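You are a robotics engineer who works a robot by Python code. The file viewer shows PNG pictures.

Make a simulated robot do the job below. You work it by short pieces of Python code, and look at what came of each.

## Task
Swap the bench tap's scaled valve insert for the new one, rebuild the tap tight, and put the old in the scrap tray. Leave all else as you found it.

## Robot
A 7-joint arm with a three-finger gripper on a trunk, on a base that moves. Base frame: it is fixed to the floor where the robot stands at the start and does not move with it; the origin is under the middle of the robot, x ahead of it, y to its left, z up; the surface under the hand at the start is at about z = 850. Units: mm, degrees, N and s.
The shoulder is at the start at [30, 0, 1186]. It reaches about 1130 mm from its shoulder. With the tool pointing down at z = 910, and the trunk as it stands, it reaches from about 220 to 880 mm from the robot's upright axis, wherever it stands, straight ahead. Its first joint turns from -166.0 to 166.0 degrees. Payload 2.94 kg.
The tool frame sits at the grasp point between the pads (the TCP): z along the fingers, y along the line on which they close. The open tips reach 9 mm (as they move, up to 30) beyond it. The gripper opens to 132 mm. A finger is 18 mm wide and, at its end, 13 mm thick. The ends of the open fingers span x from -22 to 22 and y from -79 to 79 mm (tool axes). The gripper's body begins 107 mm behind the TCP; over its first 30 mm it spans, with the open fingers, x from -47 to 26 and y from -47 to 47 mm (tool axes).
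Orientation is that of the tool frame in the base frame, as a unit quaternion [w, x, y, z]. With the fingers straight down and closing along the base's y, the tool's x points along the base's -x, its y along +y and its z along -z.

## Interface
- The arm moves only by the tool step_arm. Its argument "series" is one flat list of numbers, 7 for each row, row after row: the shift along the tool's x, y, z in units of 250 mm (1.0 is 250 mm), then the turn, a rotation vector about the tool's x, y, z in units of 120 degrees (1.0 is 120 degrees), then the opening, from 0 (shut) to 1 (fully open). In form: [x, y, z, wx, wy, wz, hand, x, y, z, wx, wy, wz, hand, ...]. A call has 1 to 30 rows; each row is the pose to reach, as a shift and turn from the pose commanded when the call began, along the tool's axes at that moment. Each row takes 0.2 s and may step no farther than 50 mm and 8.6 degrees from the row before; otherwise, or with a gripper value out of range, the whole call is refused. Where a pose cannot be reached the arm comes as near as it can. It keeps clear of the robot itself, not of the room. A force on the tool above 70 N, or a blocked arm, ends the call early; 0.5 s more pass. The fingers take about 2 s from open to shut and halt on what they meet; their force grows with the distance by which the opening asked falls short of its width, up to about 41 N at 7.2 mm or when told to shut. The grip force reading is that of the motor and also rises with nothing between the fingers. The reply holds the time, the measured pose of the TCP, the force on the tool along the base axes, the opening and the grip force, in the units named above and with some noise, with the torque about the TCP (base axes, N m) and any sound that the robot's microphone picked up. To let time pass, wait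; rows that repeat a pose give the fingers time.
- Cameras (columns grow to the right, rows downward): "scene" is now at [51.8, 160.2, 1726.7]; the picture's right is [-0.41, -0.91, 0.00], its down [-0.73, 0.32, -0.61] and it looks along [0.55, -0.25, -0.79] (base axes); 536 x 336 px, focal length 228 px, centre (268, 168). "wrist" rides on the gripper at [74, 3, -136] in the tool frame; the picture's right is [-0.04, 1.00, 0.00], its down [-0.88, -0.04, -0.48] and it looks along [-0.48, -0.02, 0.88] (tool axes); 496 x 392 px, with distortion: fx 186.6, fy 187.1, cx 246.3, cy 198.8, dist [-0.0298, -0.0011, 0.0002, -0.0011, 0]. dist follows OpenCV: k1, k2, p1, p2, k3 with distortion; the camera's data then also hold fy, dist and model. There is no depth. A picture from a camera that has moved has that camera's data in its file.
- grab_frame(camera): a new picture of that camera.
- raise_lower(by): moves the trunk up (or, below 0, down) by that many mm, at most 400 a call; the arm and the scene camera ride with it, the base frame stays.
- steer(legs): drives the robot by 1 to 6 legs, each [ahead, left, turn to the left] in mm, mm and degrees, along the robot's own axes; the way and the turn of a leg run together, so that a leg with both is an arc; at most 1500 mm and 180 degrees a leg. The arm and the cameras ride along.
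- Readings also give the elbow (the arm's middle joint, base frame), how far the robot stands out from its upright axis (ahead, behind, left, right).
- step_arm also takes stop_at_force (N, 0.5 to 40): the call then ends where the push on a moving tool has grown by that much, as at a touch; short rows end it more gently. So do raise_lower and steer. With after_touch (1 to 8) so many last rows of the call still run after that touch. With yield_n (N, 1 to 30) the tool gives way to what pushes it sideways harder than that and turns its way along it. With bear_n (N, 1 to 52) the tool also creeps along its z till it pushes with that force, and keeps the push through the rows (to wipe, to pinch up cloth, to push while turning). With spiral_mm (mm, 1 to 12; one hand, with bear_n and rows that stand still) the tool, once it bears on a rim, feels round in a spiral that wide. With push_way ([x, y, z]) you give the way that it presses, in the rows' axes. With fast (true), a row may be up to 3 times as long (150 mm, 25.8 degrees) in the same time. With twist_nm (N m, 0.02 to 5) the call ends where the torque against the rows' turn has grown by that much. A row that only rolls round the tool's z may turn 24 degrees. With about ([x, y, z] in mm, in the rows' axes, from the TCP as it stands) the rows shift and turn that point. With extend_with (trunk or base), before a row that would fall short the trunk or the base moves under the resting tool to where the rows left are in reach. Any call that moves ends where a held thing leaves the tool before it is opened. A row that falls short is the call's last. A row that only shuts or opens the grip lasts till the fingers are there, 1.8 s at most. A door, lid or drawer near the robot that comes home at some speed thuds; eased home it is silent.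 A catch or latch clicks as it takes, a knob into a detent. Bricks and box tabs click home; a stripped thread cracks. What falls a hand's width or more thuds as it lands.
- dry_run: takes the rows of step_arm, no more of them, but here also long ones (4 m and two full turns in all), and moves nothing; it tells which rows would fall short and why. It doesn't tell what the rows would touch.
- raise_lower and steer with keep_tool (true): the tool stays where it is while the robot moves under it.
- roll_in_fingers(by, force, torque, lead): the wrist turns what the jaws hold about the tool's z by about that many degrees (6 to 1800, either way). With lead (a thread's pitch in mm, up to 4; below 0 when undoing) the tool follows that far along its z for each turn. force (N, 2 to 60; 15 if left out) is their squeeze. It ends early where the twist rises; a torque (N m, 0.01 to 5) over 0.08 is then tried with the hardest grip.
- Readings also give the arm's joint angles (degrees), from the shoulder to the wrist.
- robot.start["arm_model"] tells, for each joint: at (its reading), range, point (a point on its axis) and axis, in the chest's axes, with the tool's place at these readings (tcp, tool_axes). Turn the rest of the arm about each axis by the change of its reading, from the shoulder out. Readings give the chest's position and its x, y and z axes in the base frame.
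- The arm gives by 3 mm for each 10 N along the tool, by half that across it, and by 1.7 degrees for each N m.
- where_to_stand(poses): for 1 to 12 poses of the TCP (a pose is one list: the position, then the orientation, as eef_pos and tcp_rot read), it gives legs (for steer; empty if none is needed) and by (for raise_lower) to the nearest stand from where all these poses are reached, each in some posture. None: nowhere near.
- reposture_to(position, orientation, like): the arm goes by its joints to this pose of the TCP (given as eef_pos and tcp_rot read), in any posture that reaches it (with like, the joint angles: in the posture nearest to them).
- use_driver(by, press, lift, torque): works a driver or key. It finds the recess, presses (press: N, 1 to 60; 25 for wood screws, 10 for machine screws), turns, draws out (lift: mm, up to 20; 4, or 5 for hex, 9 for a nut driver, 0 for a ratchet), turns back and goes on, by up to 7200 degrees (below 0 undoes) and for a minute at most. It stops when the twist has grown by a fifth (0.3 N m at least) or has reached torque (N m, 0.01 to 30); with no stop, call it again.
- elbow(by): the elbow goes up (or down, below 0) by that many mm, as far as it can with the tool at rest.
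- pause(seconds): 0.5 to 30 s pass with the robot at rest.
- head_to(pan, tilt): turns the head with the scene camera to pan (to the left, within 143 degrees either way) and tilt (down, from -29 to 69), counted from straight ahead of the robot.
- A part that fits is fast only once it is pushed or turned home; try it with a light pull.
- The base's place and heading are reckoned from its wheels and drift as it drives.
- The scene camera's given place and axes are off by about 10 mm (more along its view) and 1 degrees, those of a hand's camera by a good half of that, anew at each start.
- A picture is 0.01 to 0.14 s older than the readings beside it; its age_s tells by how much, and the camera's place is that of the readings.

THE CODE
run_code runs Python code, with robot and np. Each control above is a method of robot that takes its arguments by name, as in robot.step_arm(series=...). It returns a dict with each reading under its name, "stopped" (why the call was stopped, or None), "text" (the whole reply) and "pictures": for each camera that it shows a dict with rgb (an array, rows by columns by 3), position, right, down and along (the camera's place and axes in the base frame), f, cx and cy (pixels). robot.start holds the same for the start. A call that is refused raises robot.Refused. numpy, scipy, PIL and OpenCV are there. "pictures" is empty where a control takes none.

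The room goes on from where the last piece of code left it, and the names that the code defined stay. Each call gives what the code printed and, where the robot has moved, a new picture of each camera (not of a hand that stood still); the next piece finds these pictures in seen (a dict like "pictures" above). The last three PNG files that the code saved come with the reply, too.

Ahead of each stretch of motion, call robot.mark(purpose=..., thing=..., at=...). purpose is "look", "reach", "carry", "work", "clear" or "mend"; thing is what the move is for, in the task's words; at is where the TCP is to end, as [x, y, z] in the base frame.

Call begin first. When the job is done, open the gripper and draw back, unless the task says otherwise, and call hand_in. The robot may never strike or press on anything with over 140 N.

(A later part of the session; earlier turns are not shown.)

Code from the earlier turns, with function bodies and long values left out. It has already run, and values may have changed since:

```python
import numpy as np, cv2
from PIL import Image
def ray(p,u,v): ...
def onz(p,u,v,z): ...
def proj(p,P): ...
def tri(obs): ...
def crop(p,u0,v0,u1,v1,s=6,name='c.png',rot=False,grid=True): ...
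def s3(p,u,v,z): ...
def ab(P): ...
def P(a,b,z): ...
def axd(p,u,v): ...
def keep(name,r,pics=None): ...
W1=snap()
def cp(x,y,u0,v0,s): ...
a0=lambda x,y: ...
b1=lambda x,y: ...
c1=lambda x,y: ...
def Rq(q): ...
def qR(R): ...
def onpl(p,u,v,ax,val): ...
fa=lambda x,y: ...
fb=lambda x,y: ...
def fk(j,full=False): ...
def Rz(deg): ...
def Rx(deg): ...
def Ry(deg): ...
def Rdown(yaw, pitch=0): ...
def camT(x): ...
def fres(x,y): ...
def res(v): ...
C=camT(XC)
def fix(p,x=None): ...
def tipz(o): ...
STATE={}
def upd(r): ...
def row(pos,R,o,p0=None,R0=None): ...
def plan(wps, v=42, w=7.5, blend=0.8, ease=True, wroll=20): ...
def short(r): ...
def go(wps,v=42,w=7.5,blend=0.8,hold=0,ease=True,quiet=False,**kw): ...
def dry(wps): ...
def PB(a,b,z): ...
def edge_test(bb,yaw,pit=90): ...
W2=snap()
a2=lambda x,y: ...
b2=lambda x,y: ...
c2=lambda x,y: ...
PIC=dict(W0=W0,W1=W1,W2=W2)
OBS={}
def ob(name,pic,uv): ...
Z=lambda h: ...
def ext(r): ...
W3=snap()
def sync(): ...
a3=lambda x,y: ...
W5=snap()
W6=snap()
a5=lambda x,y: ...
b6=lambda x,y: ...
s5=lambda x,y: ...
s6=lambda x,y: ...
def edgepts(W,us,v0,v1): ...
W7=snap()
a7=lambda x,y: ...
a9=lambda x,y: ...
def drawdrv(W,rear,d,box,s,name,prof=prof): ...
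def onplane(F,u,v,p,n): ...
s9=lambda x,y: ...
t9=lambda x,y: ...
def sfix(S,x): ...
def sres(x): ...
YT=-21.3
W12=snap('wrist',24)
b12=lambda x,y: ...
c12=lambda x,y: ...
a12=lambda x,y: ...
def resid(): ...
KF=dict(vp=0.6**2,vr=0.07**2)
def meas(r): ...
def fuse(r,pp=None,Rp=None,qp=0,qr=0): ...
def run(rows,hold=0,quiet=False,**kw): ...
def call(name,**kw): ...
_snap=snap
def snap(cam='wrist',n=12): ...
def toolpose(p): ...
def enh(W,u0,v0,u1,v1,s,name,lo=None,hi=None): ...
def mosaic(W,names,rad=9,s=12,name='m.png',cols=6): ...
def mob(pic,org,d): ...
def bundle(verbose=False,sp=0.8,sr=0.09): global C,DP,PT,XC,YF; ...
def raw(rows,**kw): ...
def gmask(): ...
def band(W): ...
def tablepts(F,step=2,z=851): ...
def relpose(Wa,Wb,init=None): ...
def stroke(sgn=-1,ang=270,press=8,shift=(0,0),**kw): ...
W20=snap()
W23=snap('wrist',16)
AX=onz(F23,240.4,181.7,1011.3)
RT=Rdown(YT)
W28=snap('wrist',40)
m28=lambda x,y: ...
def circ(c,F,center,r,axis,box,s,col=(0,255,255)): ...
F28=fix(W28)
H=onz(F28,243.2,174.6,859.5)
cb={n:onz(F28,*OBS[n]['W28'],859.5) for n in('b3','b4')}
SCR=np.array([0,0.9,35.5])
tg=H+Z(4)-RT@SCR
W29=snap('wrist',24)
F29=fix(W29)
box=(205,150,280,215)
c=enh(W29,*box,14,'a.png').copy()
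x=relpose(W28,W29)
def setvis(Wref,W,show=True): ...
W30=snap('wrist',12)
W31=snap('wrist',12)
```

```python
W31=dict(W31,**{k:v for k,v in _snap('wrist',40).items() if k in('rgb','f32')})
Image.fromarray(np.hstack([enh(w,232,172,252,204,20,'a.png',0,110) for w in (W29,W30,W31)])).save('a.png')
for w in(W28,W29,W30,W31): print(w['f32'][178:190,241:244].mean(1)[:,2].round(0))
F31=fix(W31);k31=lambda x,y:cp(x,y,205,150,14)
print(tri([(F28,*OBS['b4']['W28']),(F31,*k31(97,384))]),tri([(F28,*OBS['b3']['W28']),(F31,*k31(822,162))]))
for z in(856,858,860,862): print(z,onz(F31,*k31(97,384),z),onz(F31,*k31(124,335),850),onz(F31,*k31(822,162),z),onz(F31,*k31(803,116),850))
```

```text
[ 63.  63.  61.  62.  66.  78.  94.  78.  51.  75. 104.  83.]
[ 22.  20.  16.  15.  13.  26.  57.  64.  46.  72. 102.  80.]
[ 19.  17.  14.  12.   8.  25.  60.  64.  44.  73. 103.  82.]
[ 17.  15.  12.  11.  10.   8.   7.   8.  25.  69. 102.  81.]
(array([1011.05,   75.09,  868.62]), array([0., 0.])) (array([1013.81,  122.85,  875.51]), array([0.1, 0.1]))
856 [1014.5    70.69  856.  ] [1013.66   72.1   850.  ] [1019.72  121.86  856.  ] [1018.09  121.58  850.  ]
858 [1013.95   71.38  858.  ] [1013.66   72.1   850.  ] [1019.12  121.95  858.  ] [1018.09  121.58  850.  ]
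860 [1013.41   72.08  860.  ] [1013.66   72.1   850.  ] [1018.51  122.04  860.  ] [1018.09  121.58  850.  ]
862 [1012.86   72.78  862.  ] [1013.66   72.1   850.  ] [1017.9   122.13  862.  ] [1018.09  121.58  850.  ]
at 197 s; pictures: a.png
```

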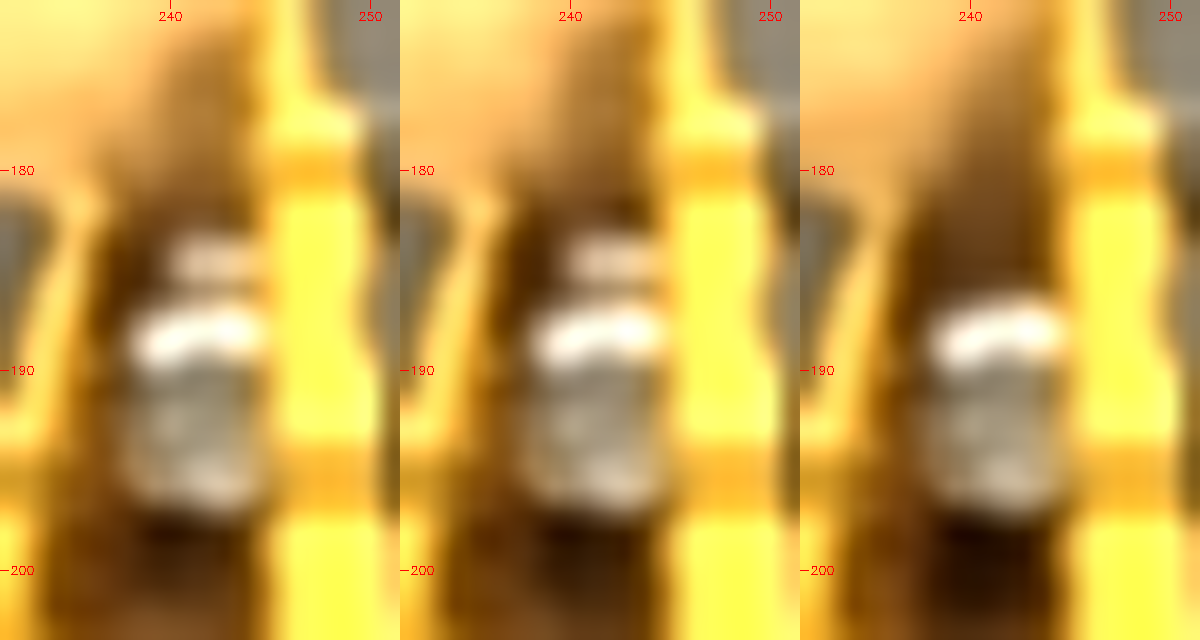

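```python
SCR_PLACE=(STATE['pos'].copy(),STATE['R'].copy())
robot.mark(purpose='clear',thing='handle screw',at=list(STATE['pos']+Z(35)))
p=STATE['pos']+Z(0.3)
r=run([(p,RT,22)],hold=0)
r=go([(p+Z(32),RT,24)],v=14)
W32=snap('wrist',16);setvis(W28,W32);enh(W32,205,140,280,205,14,'a.png');
```

```text
time_s: 198.0 | eef_pos: [1032.5, 94.3, 893.2] | force: [-0.5, 0.1, 2.6] | torque: [0.03, -0.01, -0.03] | opening: 21.5 | finger_force: 0.0 | joint angles: [-7.0, 60.1, 11.5, 47.7, 0.0, 60.3, 6.2] | joints allow a turn about the tool's z of: [160.0, -170.0]
   at [1033.93   94.09  891.99] meas-at [-1.1  1.3  1.1] rot err [ 0.    0.01 -0.  ]
time_s: 199.5 | eef_pos: [1034.7, 95.3, 923.8] | force: [0.5, 0.0, 0.4] | torque: [-0.01, -0.02, -0.02] | opening: 23.5 | finger_force: 0.1 | joint angles: [-7.1, 58.0, 11.0, 48.4, -0.1, 62.3, 6.3] | joints allow a turn about the tool's z of: [160.0, -170.0]
   at [1034.1    94.4   923.65] meas-at [-0.1  1.2 -0.3] rot err [ 0.04  0.02 -0.  ]
   vis [1034.38   95.12  922.4 ] n 20063 res 0.0071
at 199 s; pictures: scene, wrist, a.png
```

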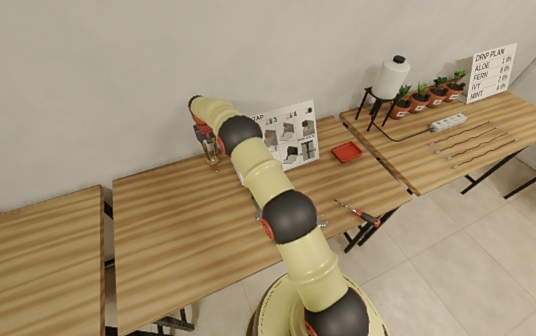

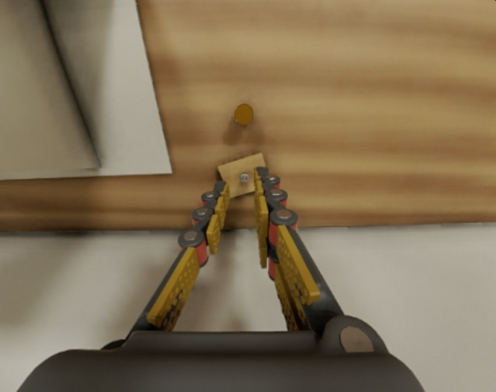

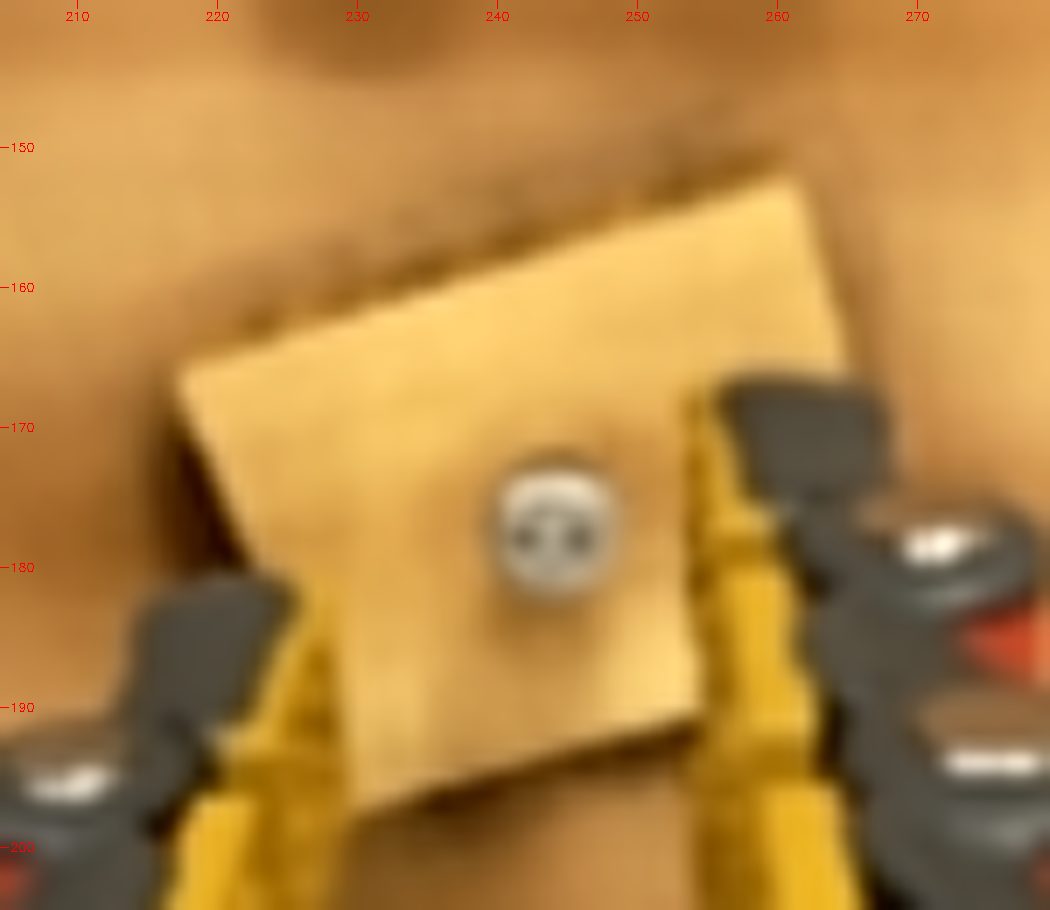

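```python
def drop(F,top,uv):
    zs=np.linspace(0,30,301);e=[np.linalg.norm(proj(F,top-Z(h))-uv) for h in zs];return zs[np.argmin(e)],round(min(e),2)
F2=fix(W2)
t=onz(F2,*a2(367,452),860);print('block',drop(F2,t,a2(383,391)));t=onz(F2,*a2(97,471),860);print(drop(F2,t,a2(122,413)))
t=onz(F2,*a2(248,367),880);print('insert',drop(F2,t,a2(292,232)),onz(F2,*a2(292,232),850),PT['newtop'])
def planez(Wa,Wb):
    out=[]
    pa,Ra=toolpose(Wa);pb,Rb=toolpose(Wb);x=relpose(Wa,Wb)
    d=pb-pa;dv=x[0]-pa;sc=(d@d)/(dv@d);h=fix(Wa)['position'][2]-851
    return round(fix(Wa)['position'][2]-h*sc,1),(x[0]-pb).round(1),round(np.linalg.norm(d)),round(x[3],3)
for n,(a,b) in dict(a=(W5,W6),b=(W2,W1),c=(W23,W12),d=(W3,W2),e=(W5,W2),f=(W23,W6),g=(W28,W2),h=(W7,W6),i=(W23,W2),j=(W28,W1)).items(): print(n,planez(a,b))
```

```text
block (np.float64(13.4), np.float64(0.01))
(np.float64(12.9), np.float64(0.14))
insert (np.float64(28.5), np.float64(0.26)) [972.95 124.13 850.  ] [976.41 121.77 875.14]
a (np.float64(851.5), array([ 0.9, -1.1,  1.1]), 210, np.float64(0.042))
b (np.float64(841.3), array([-27.7, -30.5, -10.6]), 284, np.float64(0.064))
c (np.float64(847.5), array([ 0.9,  0.6, -1.5]), 148, np.float64(0.041))
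d (np.float64(848.7), array([ 0.8, -0.7, -1. ]), 73, np.float64(0.015))
e (np.float64(848.8), array([-1.8,  1.1,  1.2]), 219, np.float64(0.066))
f (np.float64(853.4), array([-0.5, -0.8, -0.3]), 139, np.float64(0.044))
g (np.float64(861.4), array([-10.6,   4.2,  25. ]), 256, np.float64(0.123))
h (np.float64(846.1), array([-8.3, -2.1, -4.7]), 322, np.float64(0.075))
i (np.float64(850.4), array([-1.9,  1.4, -0.2]), 281, np.float64(0.065))
j (np.float64(242.2), array([ 120.2, -238.7, -306.3]), 496, np.float64(0.17))
at 199 s; pictures: none, as the robot has not moved
```

```python
SCR_HEAD=onz(fix(W32),243.9,177.6,866.8);print(SCR_HEAD)
YL=YT+90;RL=Rdown(YL)
robot.mark(purpose='reach',thing='lever',at=list(AX+Z(1020)))
wps=[(PB(880,500,965),RT,28),(PB(700,505,1050),Rdown(0),36),(PB(590,400,1075),Rdown(45),40),(AX+Z(1062),RL,40)]
r=go(wps,w=8,hold=1)
W33=snap('wrist',16);PIC['W33']=W33;enh(W33,200,120,290,215,11,'a.png');print(proj(fix(W33),AX+Z(1006)));x=relpose(W23,W33);print(x[0]-STATE['pos'],x[2:])
```

```text
[1034.41   96.49  866.8 ]
time_s: 203.4 | eef_pos: [632.6, 84.4, 1060.6] | force: [0.1, -0.4, 0.5] | torque: [-0.03, 0.0, -0.01] | opening: 40.1 | finger_force: 0.1 | joint angles: [8.2, -3.9, 28.5, 111.6, 0.5, 43.3, -99.3] | joints allow a turn about the tool's z of: [270.0, -70.0]
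   at [ 633.29   85.38 1060.31] meas-at [-0.1 -0.  -0. ] rot err [ 0.45 -0.2   0.12]
[241.39 178.99]
[-1.35 -0.19  0.5 ] (5283, np.float64(0.0605326737615132))
at 203 s; pictures: scene, wrist, a.png
```

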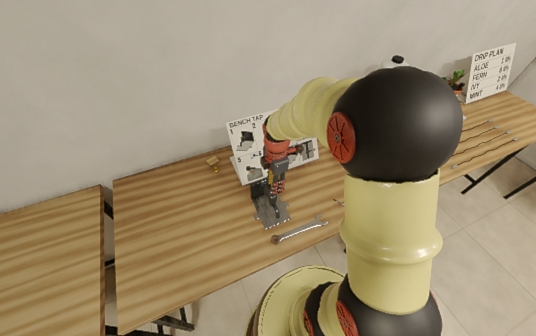

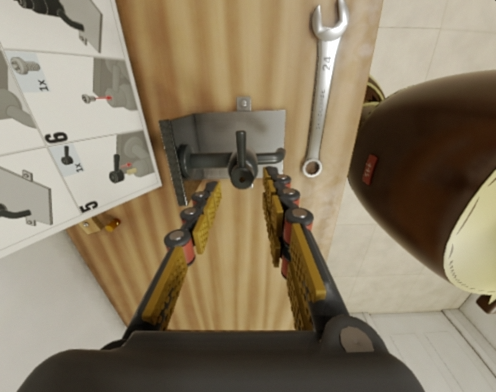

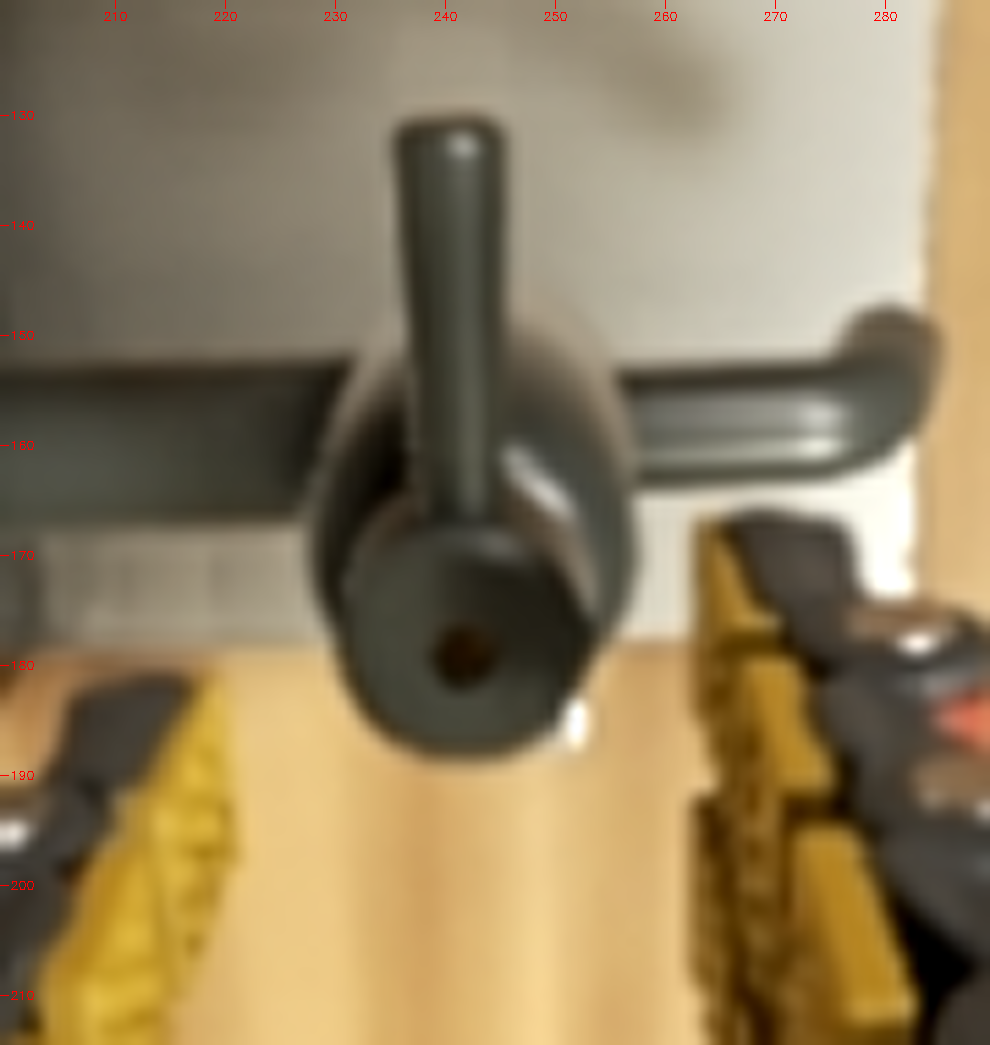

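```python
def stack(W,c0,lv,s=10,name='a.png',m=14,F=None,en=True):
    F=F or fix(W);uv=np.array([proj(F,np.r_[c0[:2],z]) for z,r in lv]);rr=max(r for z,r in lv)*190/np.linalg.norm(F['position']-np.r_[c0[:2],lv[0][0]])+m
    box=tuple(int(x) for x in (max(0,uv[:,0].min()-rr),max(0,uv[:,1].min()-rr),min(496,uv[:,0].max()+rr),min(392,uv[:,1].max()+rr)))
    a=np.clip((W['f32']/255)**0.6*255,0,255).astype(np.uint8) if en else W['rgb']
    c=crop(a,*box,s,name).copy();c0_=c.copy()
    for z,r in lv: circ(c,F,np.r_[c0[:2],z],r,[0,0,1],box,s)
    Image.fromarray(np.hstack([c0_,c])).save(name)
lv=[(1005,12),(985,12),(980,18),(950,18),(915,18)]
stack(W5,PT['screw'],lv,9,'a.png',5);stack(W6,PT['screw'],lv,10,'b.png',5);stack(W20,AX,lv,12,'c.png',12)
```

```text
at 203 s; pictures: a.png, b.png, c.png
```

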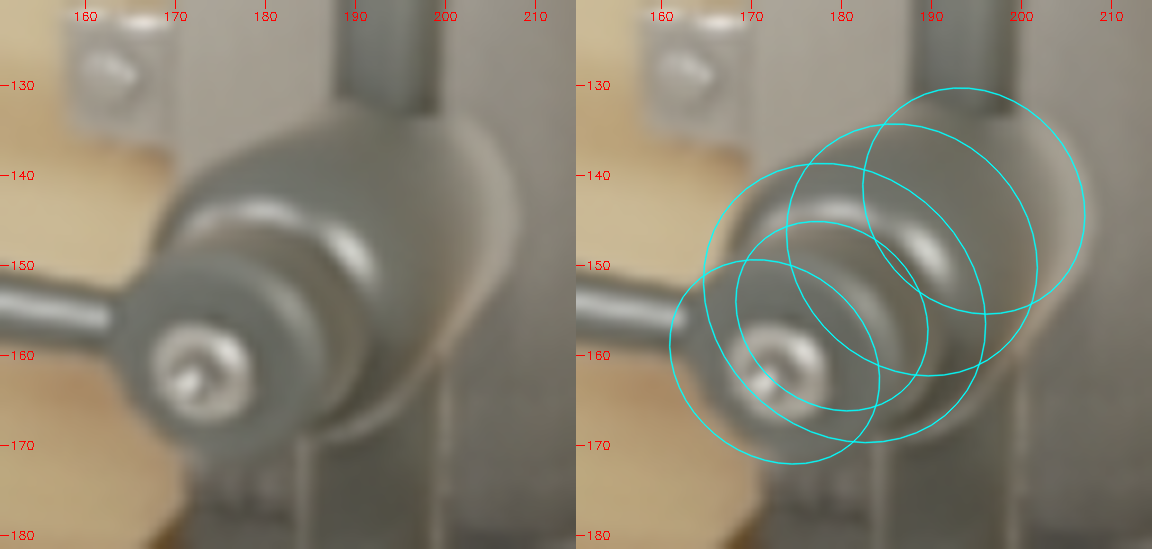

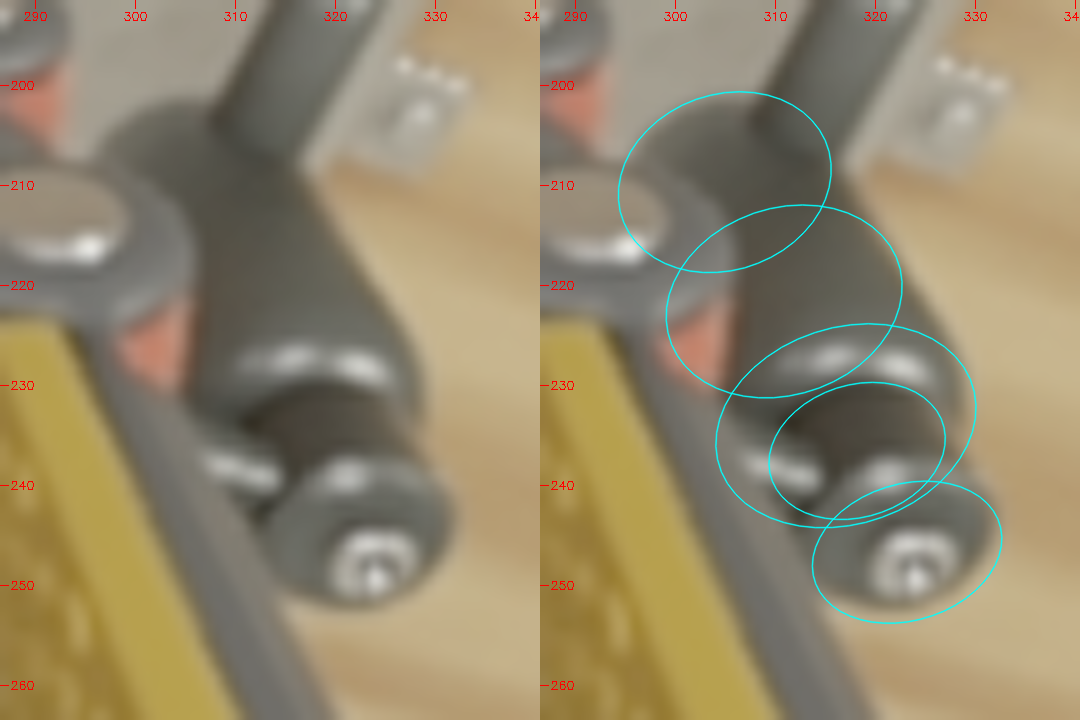

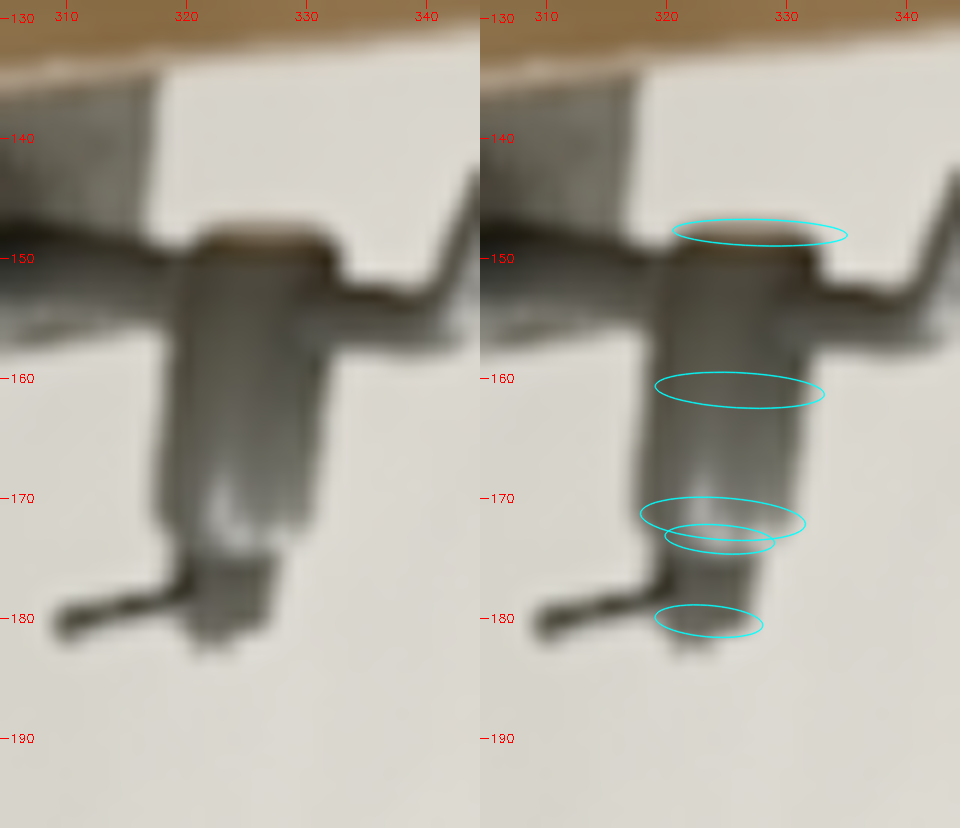

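```python
F33=fix(W33);AX33=onz(F33,241.7,179.3,1005);AX33[2]=0;print(AX33)
pL=AX33+Z(1019.5)-RL@np.array([0,0.4,0])
r=go([(pL+Z(14),RL,38),(pL,RL,36,8)],v=14,hold=1)
W34=snap('wrist',8);setvis(W33,W34);print(STATE['pos']-pL)
r=run([(pL,RL,30),(pL,RL,0)],hold=2)
W35=snap('wrist',16);setvis(W33,W35);enh(W35,200,130,290,225,11,'a.png');
```

```text
[635.17  86.5    0.  ]
time_s: 205.3 | eef_pos: [635.7, 84.9, 1020.3] | force: [1.3, 0.5, -0.8] | torque: [-0.04, -0.02, 0.0] | opening: 36.0 | finger_force: 0.0 | joint angles: [7.7, -0.6, 30.9, 110.9, 0.0, 38.9, -98.3] | joints allow a turn about the tool's z of: [270.0, -70.0]
   at [ 636.12   86.04 1019.76] meas-at [ 0.4 -0.2  0.2] rot err [-0.18  0.    0.03]
   vis [ 636.5    84.99 1019.29] n 7187 res 0.0153
[ 0.96 -1.36 -0.21]
time_s: 206.8 | eef_pos: [635.2, 86.1, 1020.8] | force: [0.6, -0.1, 1.6] | mean force: [0.34, 0.06, 1.3] | torque: [0.02, -0.01, -0.01] | opening: 25.2 | finger_force: 41.2 | joint angles: [7.7, -1.3, 31.2, 111.6, 0.2, 37.8, -99.0] | joints allow a turn about the tool's z of: [270.0, -70.0]
   at [ 635.57   86.5  1019.65] meas-at [0.2 0.7 0.7] rot err [ 0.18  0.01 -0.11]
   vis [ 635.46   86.53 1019.9 ] n 7183 res 0.0144
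at 207 s; pictures: scene, wrist, a.png
```

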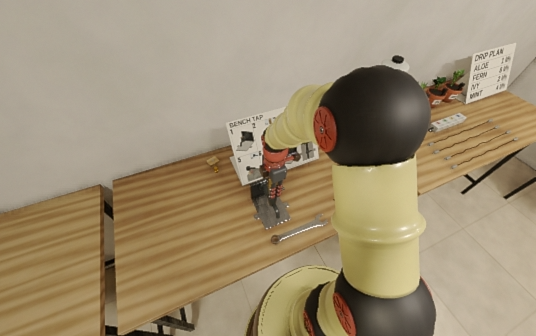

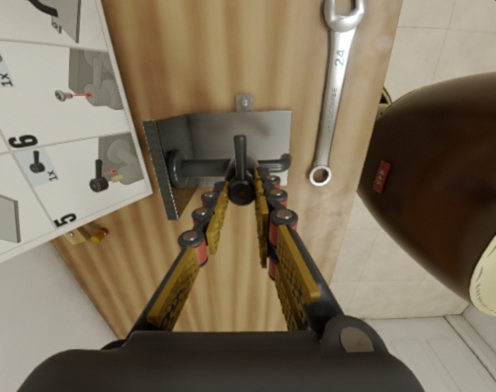

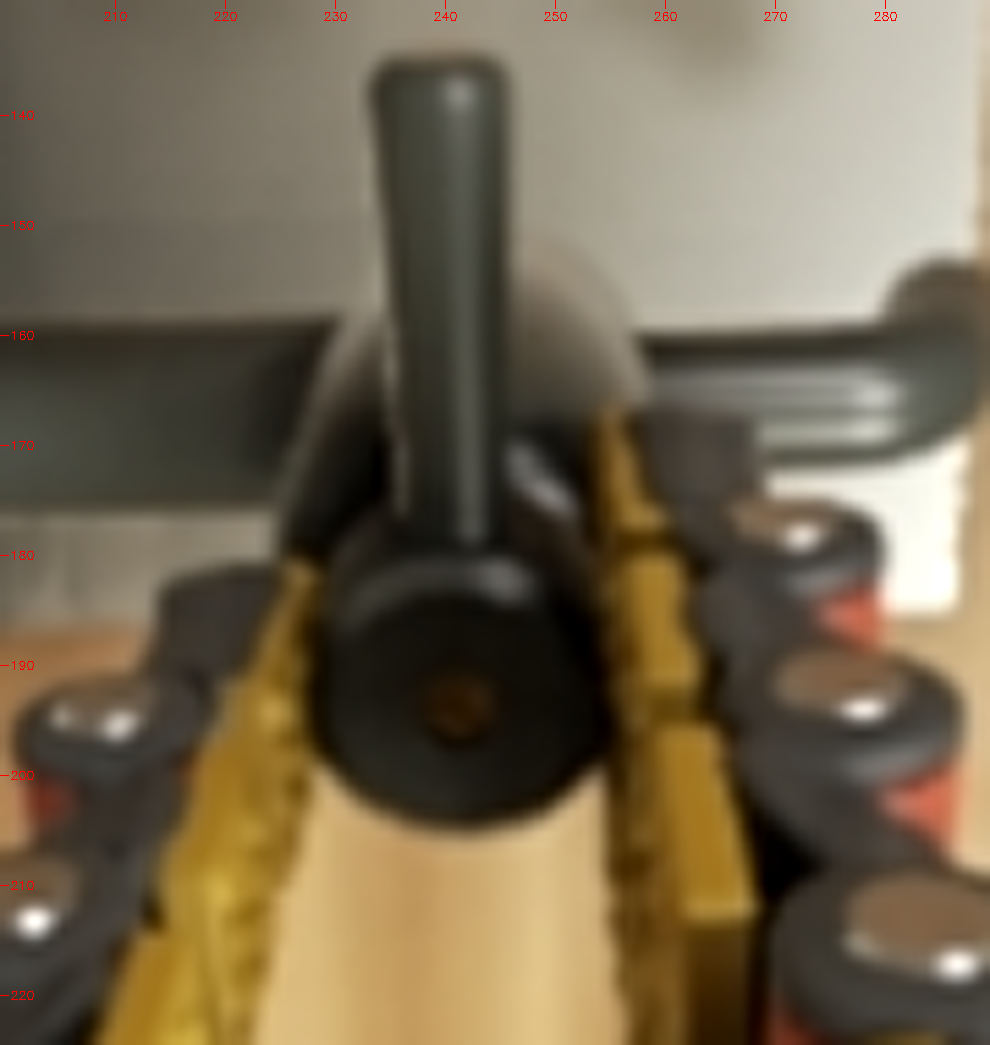

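```python
LEV_GRASP=(STATE['pos'].copy(),STATE['R'].copy())
robot.mark(purpose='work',thing='lever',at=list(pL+Z(32)))
r=go([(STATE['pos']+Z(32),None,0)],v=4,ease=False,blend=0,stop_at_force=25)
W36=snap('wrist',16);setvis(W33,W36);enh(W36,200,120,290,215,11,'a.png');
```

```text
time_s: 208.9 | eef_pos: [633.7, 88.2, 1051.9] | force: [0.8, 1.4, -0.3] | torque: [0.02, 0.03, 0.0] | opening: 25.2 | finger_force: 41.2 | joint angles: [7.7, -3.4, 29.1, 111.6, 0.2, 42.0, -99.0] | joints allow a turn about the tool's z of: [270.0, -70.0]
   at [ 635.2    86.94 1052.02] meas-at [-0.6  0.9  0.3] rot err [ 0.05  0.02 -0.05]
   vis [ 634.96   87.48 1051.64] n 7751 res 0.0095
at 209 s; pictures: scene, wrist, a.png
```

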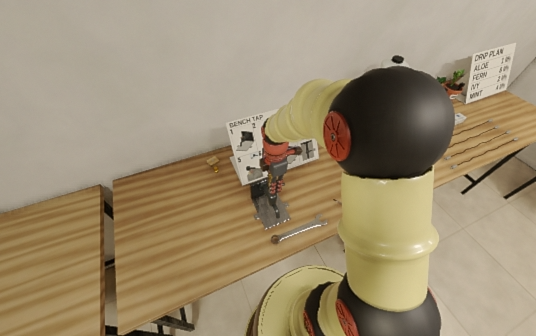

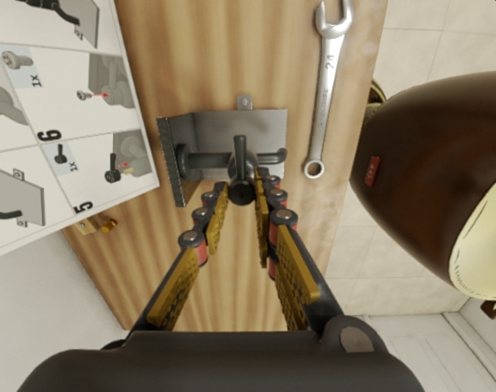

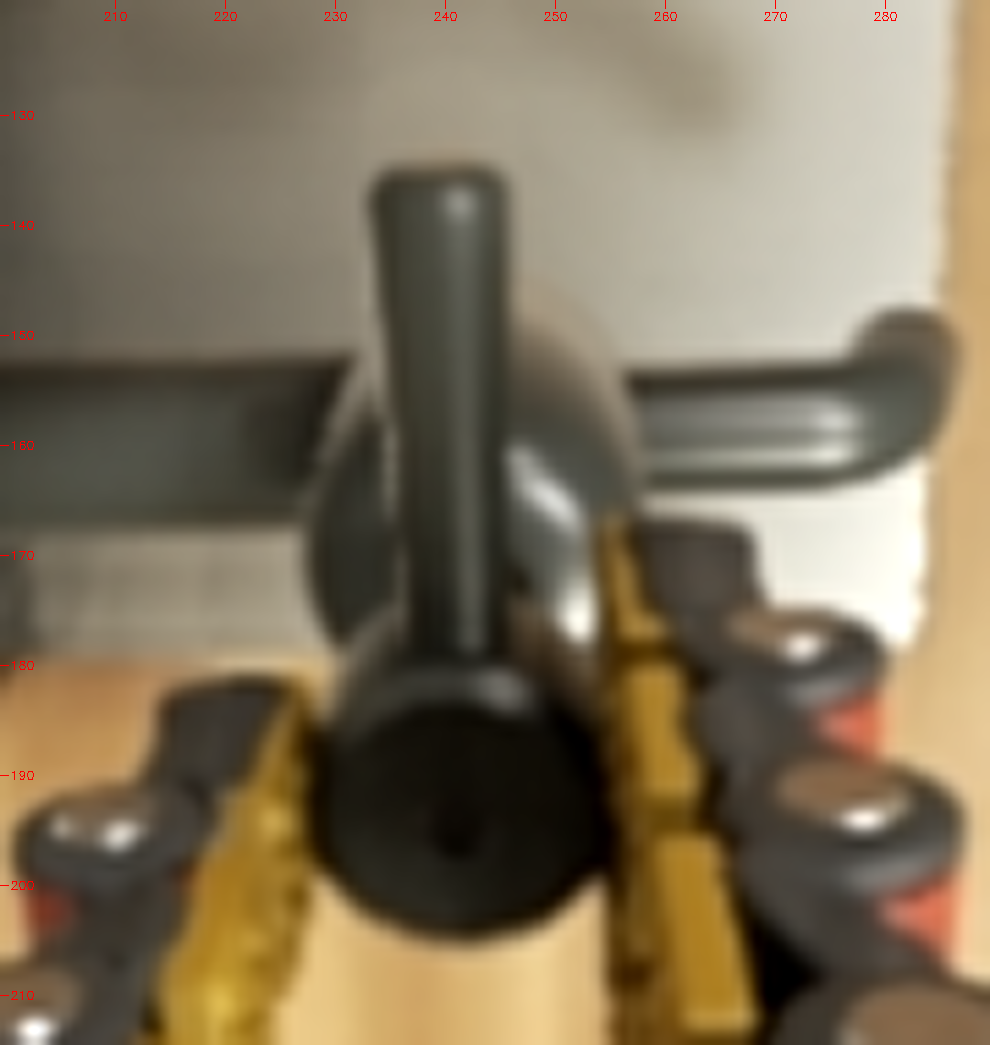

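```python
LSP=PB(610,515,0)
robot.mark(purpose='carry',thing='lever',at=list(LSP+Z(884)))
r=go([(PB(570,420,1052),RL),(PB(605,510,990),RL),(LSP+Z(915),RL),(LSP+Z(891),RL,0,14)],hold=0)
r=go([(LSP+Z(879),RL)],v=2,ease=False,blend=0,stop_at_force=2.5)
W37=snap('wrist',12);enh(W37,200,120,290,215,11,'a.png');
```

```text
time_s: 211.5 | eef_pos: [762.9, 236.5, 890.2] | force: [-0.4, 0.1, -0.5] | torque: [-0.03, 0.0, 0.05] | opening: 25.2 | finger_force: 40.8 | joint angles: [-14.4, 17.8, 35.6, 97.8, 0.1, 28.7, -76.4] | joints allow a turn about the tool's z of: [240.0, -90.0]
   at [762.74 236.57 890.3 ] meas-at [ 0.   0.1 -0.1] rot err [-0.09  0.05  0.07]
time_s: 213.1 | eef_pos: [762.5, 234.4, 882.3] | force: [-0.9, -0.6, -0.2] | torque: [0.01, 0.0, 0.04] | opening: 25.2 | finger_force: 41.2 | joint angles: [-14.3, 18.5, 36.0, 97.4, 0.2, 28.1, -76.5] | joints allow a turn about the tool's z of: [240.0, -90.0] | stopped in row 6: the force on the tool changed by as much as was asked; the commanded pose now lies on the row's line, as far along as the tool got
   at [762.51 235.86 883.54] meas-at [-0.2 -0.2  0. ] rot err [-0.07  0.01  0.04]
at 213 s; pictures: scene, wrist, a.png
```

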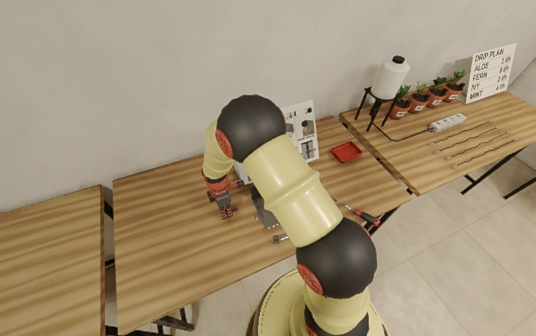

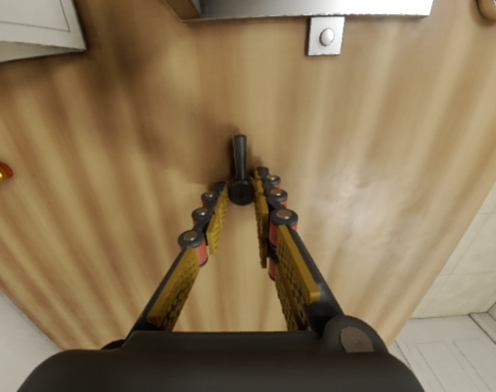

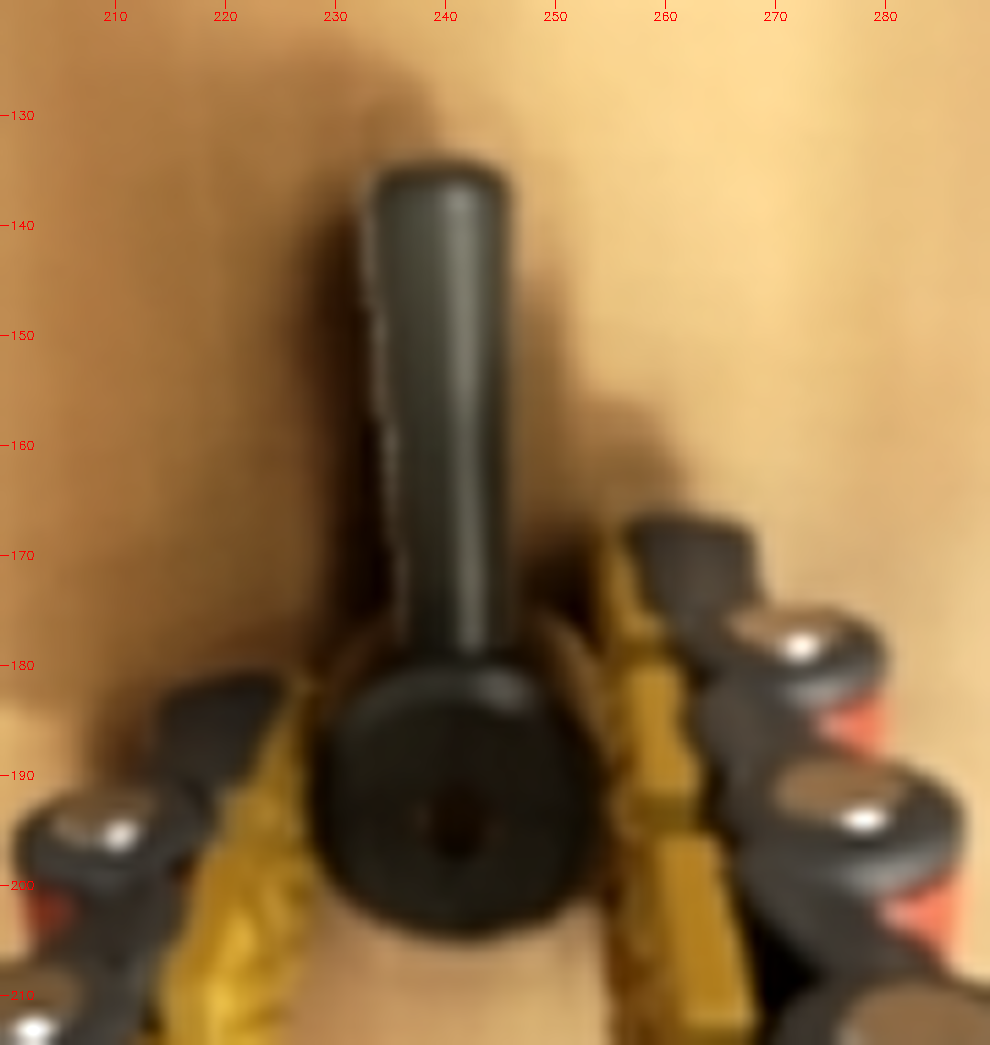

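```python
LEV_PLACE=(STATE['pos'].copy(),STATE['R'].copy());p=STATE['pos'].copy()
robot.mark(purpose='clear',thing='lever',at=list(p+Z(30)))
r=run([(p,STATE['R'],34)],quiet=True)
W38=snap('wrist',8);enh(W38,200,120,290,215,8,'b.png')
robot.mark(purpose='reach',thing='cover',at=list(AX+Z(995)))
r=go([(p+Z(28),RL,40,14),(PB(600,490,1020),Rdown(45),48),(PB(570,400,1062),Rdown(10),52),(AX+Z(1052),RT,52)],w=8,hold=1)
W39=snap('wrist',24);PIC['W39']=W39;setvis(W23,W39);enh(W39,210,140,280,205,15,'a.png');print(proj(fix(W39),AX+Z(1000)))
```

```text
time_s: 217.9 | eef_pos: [634.7, 84.5, 1052.3] | force: [0.0, 0.1, -0.4] | torque: [-0.03, -0.01, -0.01] | opening: 51.8 | finger_force: 0.1 | joint angles: [7.9, -3.4, 29.6, 110.8, -0.1, 42.5, -8.7] | joints allow a turn about the tool's z of: [180.0, -160.0]
   at [ 634.65   84.65 1052.65] meas-at [-0.  -0.1  0. ] rot err [ 0.27 -0.3  -0.04]
   vis [ 634.63   85.18 1052.48] n 22759 res 0.0189
[243.25 178.93]
at 218 s; pictures: scene, wrist, b.png, a.png
```

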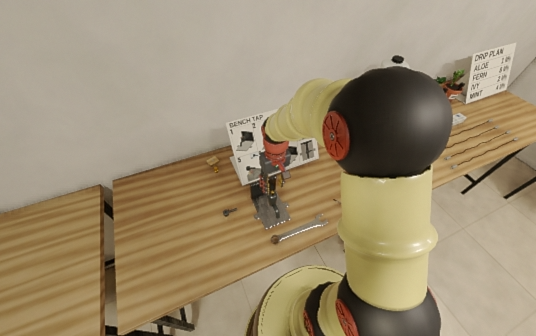

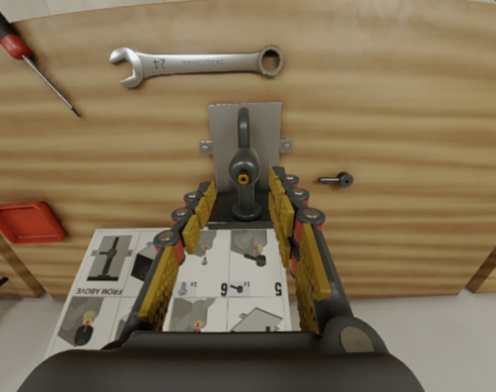

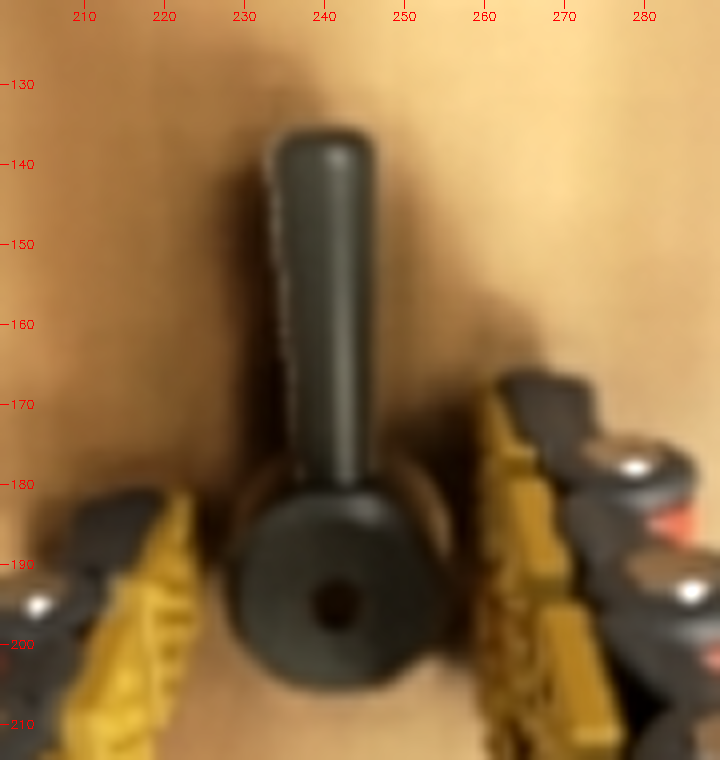

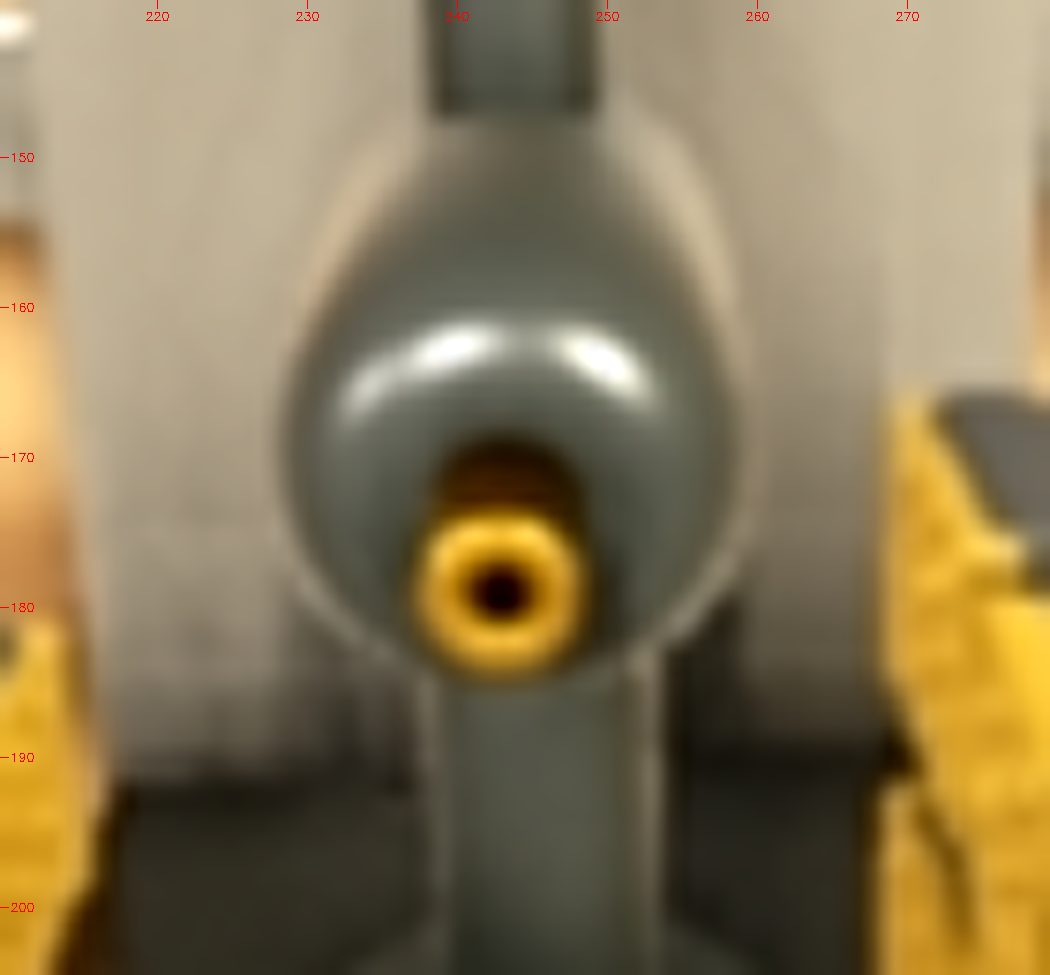

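```python
F39=fix(W39);AXS=onz(F39,242.95,178.85,1000);print(AXS);AXS[2]=0
pC=AXS+Z(995)-RT@np.array([0,0.3,0])
r=go([(pC+Z(18),RT,50),(pC,RT,48,9)],v=16,hold=1)
W40=snap('wrist',8);setvis(W39,W40);print(STATE['pos']-pC)
r=run([(pC,RT,42),(pC,RT,0)],hold=2)
W41=snap('wrist',12);setvis(W39,W41);enh(W41,200,140,290,235,11,'a.png')
COV_GRASP=(STATE['pos'].copy(),STATE['R'].copy())
robot.mark(purpose='work',thing='cover',at=list(pC+Z(55)))
r=go([(STATE['pos']+Z(12),None,0)],v=2,ease=False,blend=0,stop_at_force=12)
W42=snap('wrist',12);setvis(W39,W42);enh(W42,200,140,290,235,11,'b.png');
```

```text
[ 634.9    85.45 1000.  ]
time_s: 219.8 | eef_pos: [635.2, 85.9, 995.2] | force: [0.1, 0.9, 0.6] | torque: [-0.02, -0.03, 0.01] | opening: 47.7 | finger_force: 0.1 | joint angles: [7.9, 0.6, 33.4, 110.4, 0.2, 35.4, -9.0] | joints allow a turn about the tool's z of: [180.0, -160.0]
   at [635.01  85.36 994.97] meas-at [ 0.3  0.2 -0. ] rot err [-0.04  0.01 -0.05]
   vis [634.22  86.29 994.9 ] n 19455 res 0.0207
[-0.57  1.12 -0.1 ]
time_s: 221.3 | eef_pos: [635.7, 83.3, 995.4] | force: [0.3, 0.3, 1.2] | mean force: [0.11, 0.14, 1.52] | torque: [0.02, 0.04, -0.04] | opening: 37.3 | finger_force: 41.1 | joint angles: [8.1, 0.8, 33.3, 110.2, 0.8, 35.5, -9.7] | joints allow a turn about the tool's z of: [180.0, -160.0]
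   at [635.1   84.98 995.  ] meas-at [ 1.5 -0.9  0. ] rot err [-0.11  0.   -0.05]
   vis [635.21  85.3  995.48] n 19438 res 0.0208
time_s: 223.2 | eef_pos: [635.8, 83.9, 1007.3] | force: [0.5, 0.3, -0.5] | torque: [0.02, -0.03, 0.01] | opening: 37.3 | finger_force: 41.6 | joint angles: [8.2, -0.2, 32.6, 110.4, 0.9, 36.9, -9.8] | joints allow a turn about the tool's z of: [180.0, -160.0]
   at [ 635.37   84.84 1007.46] meas-at [ 0.6 -1.7 -0.1] rot err [-0.02  0.04 -0.03]
   vis [ 634.93   84.88 1006.75] n 20626 res 0.0178
at 223 s; pictures: scene, wrist, a.png, b.png
```

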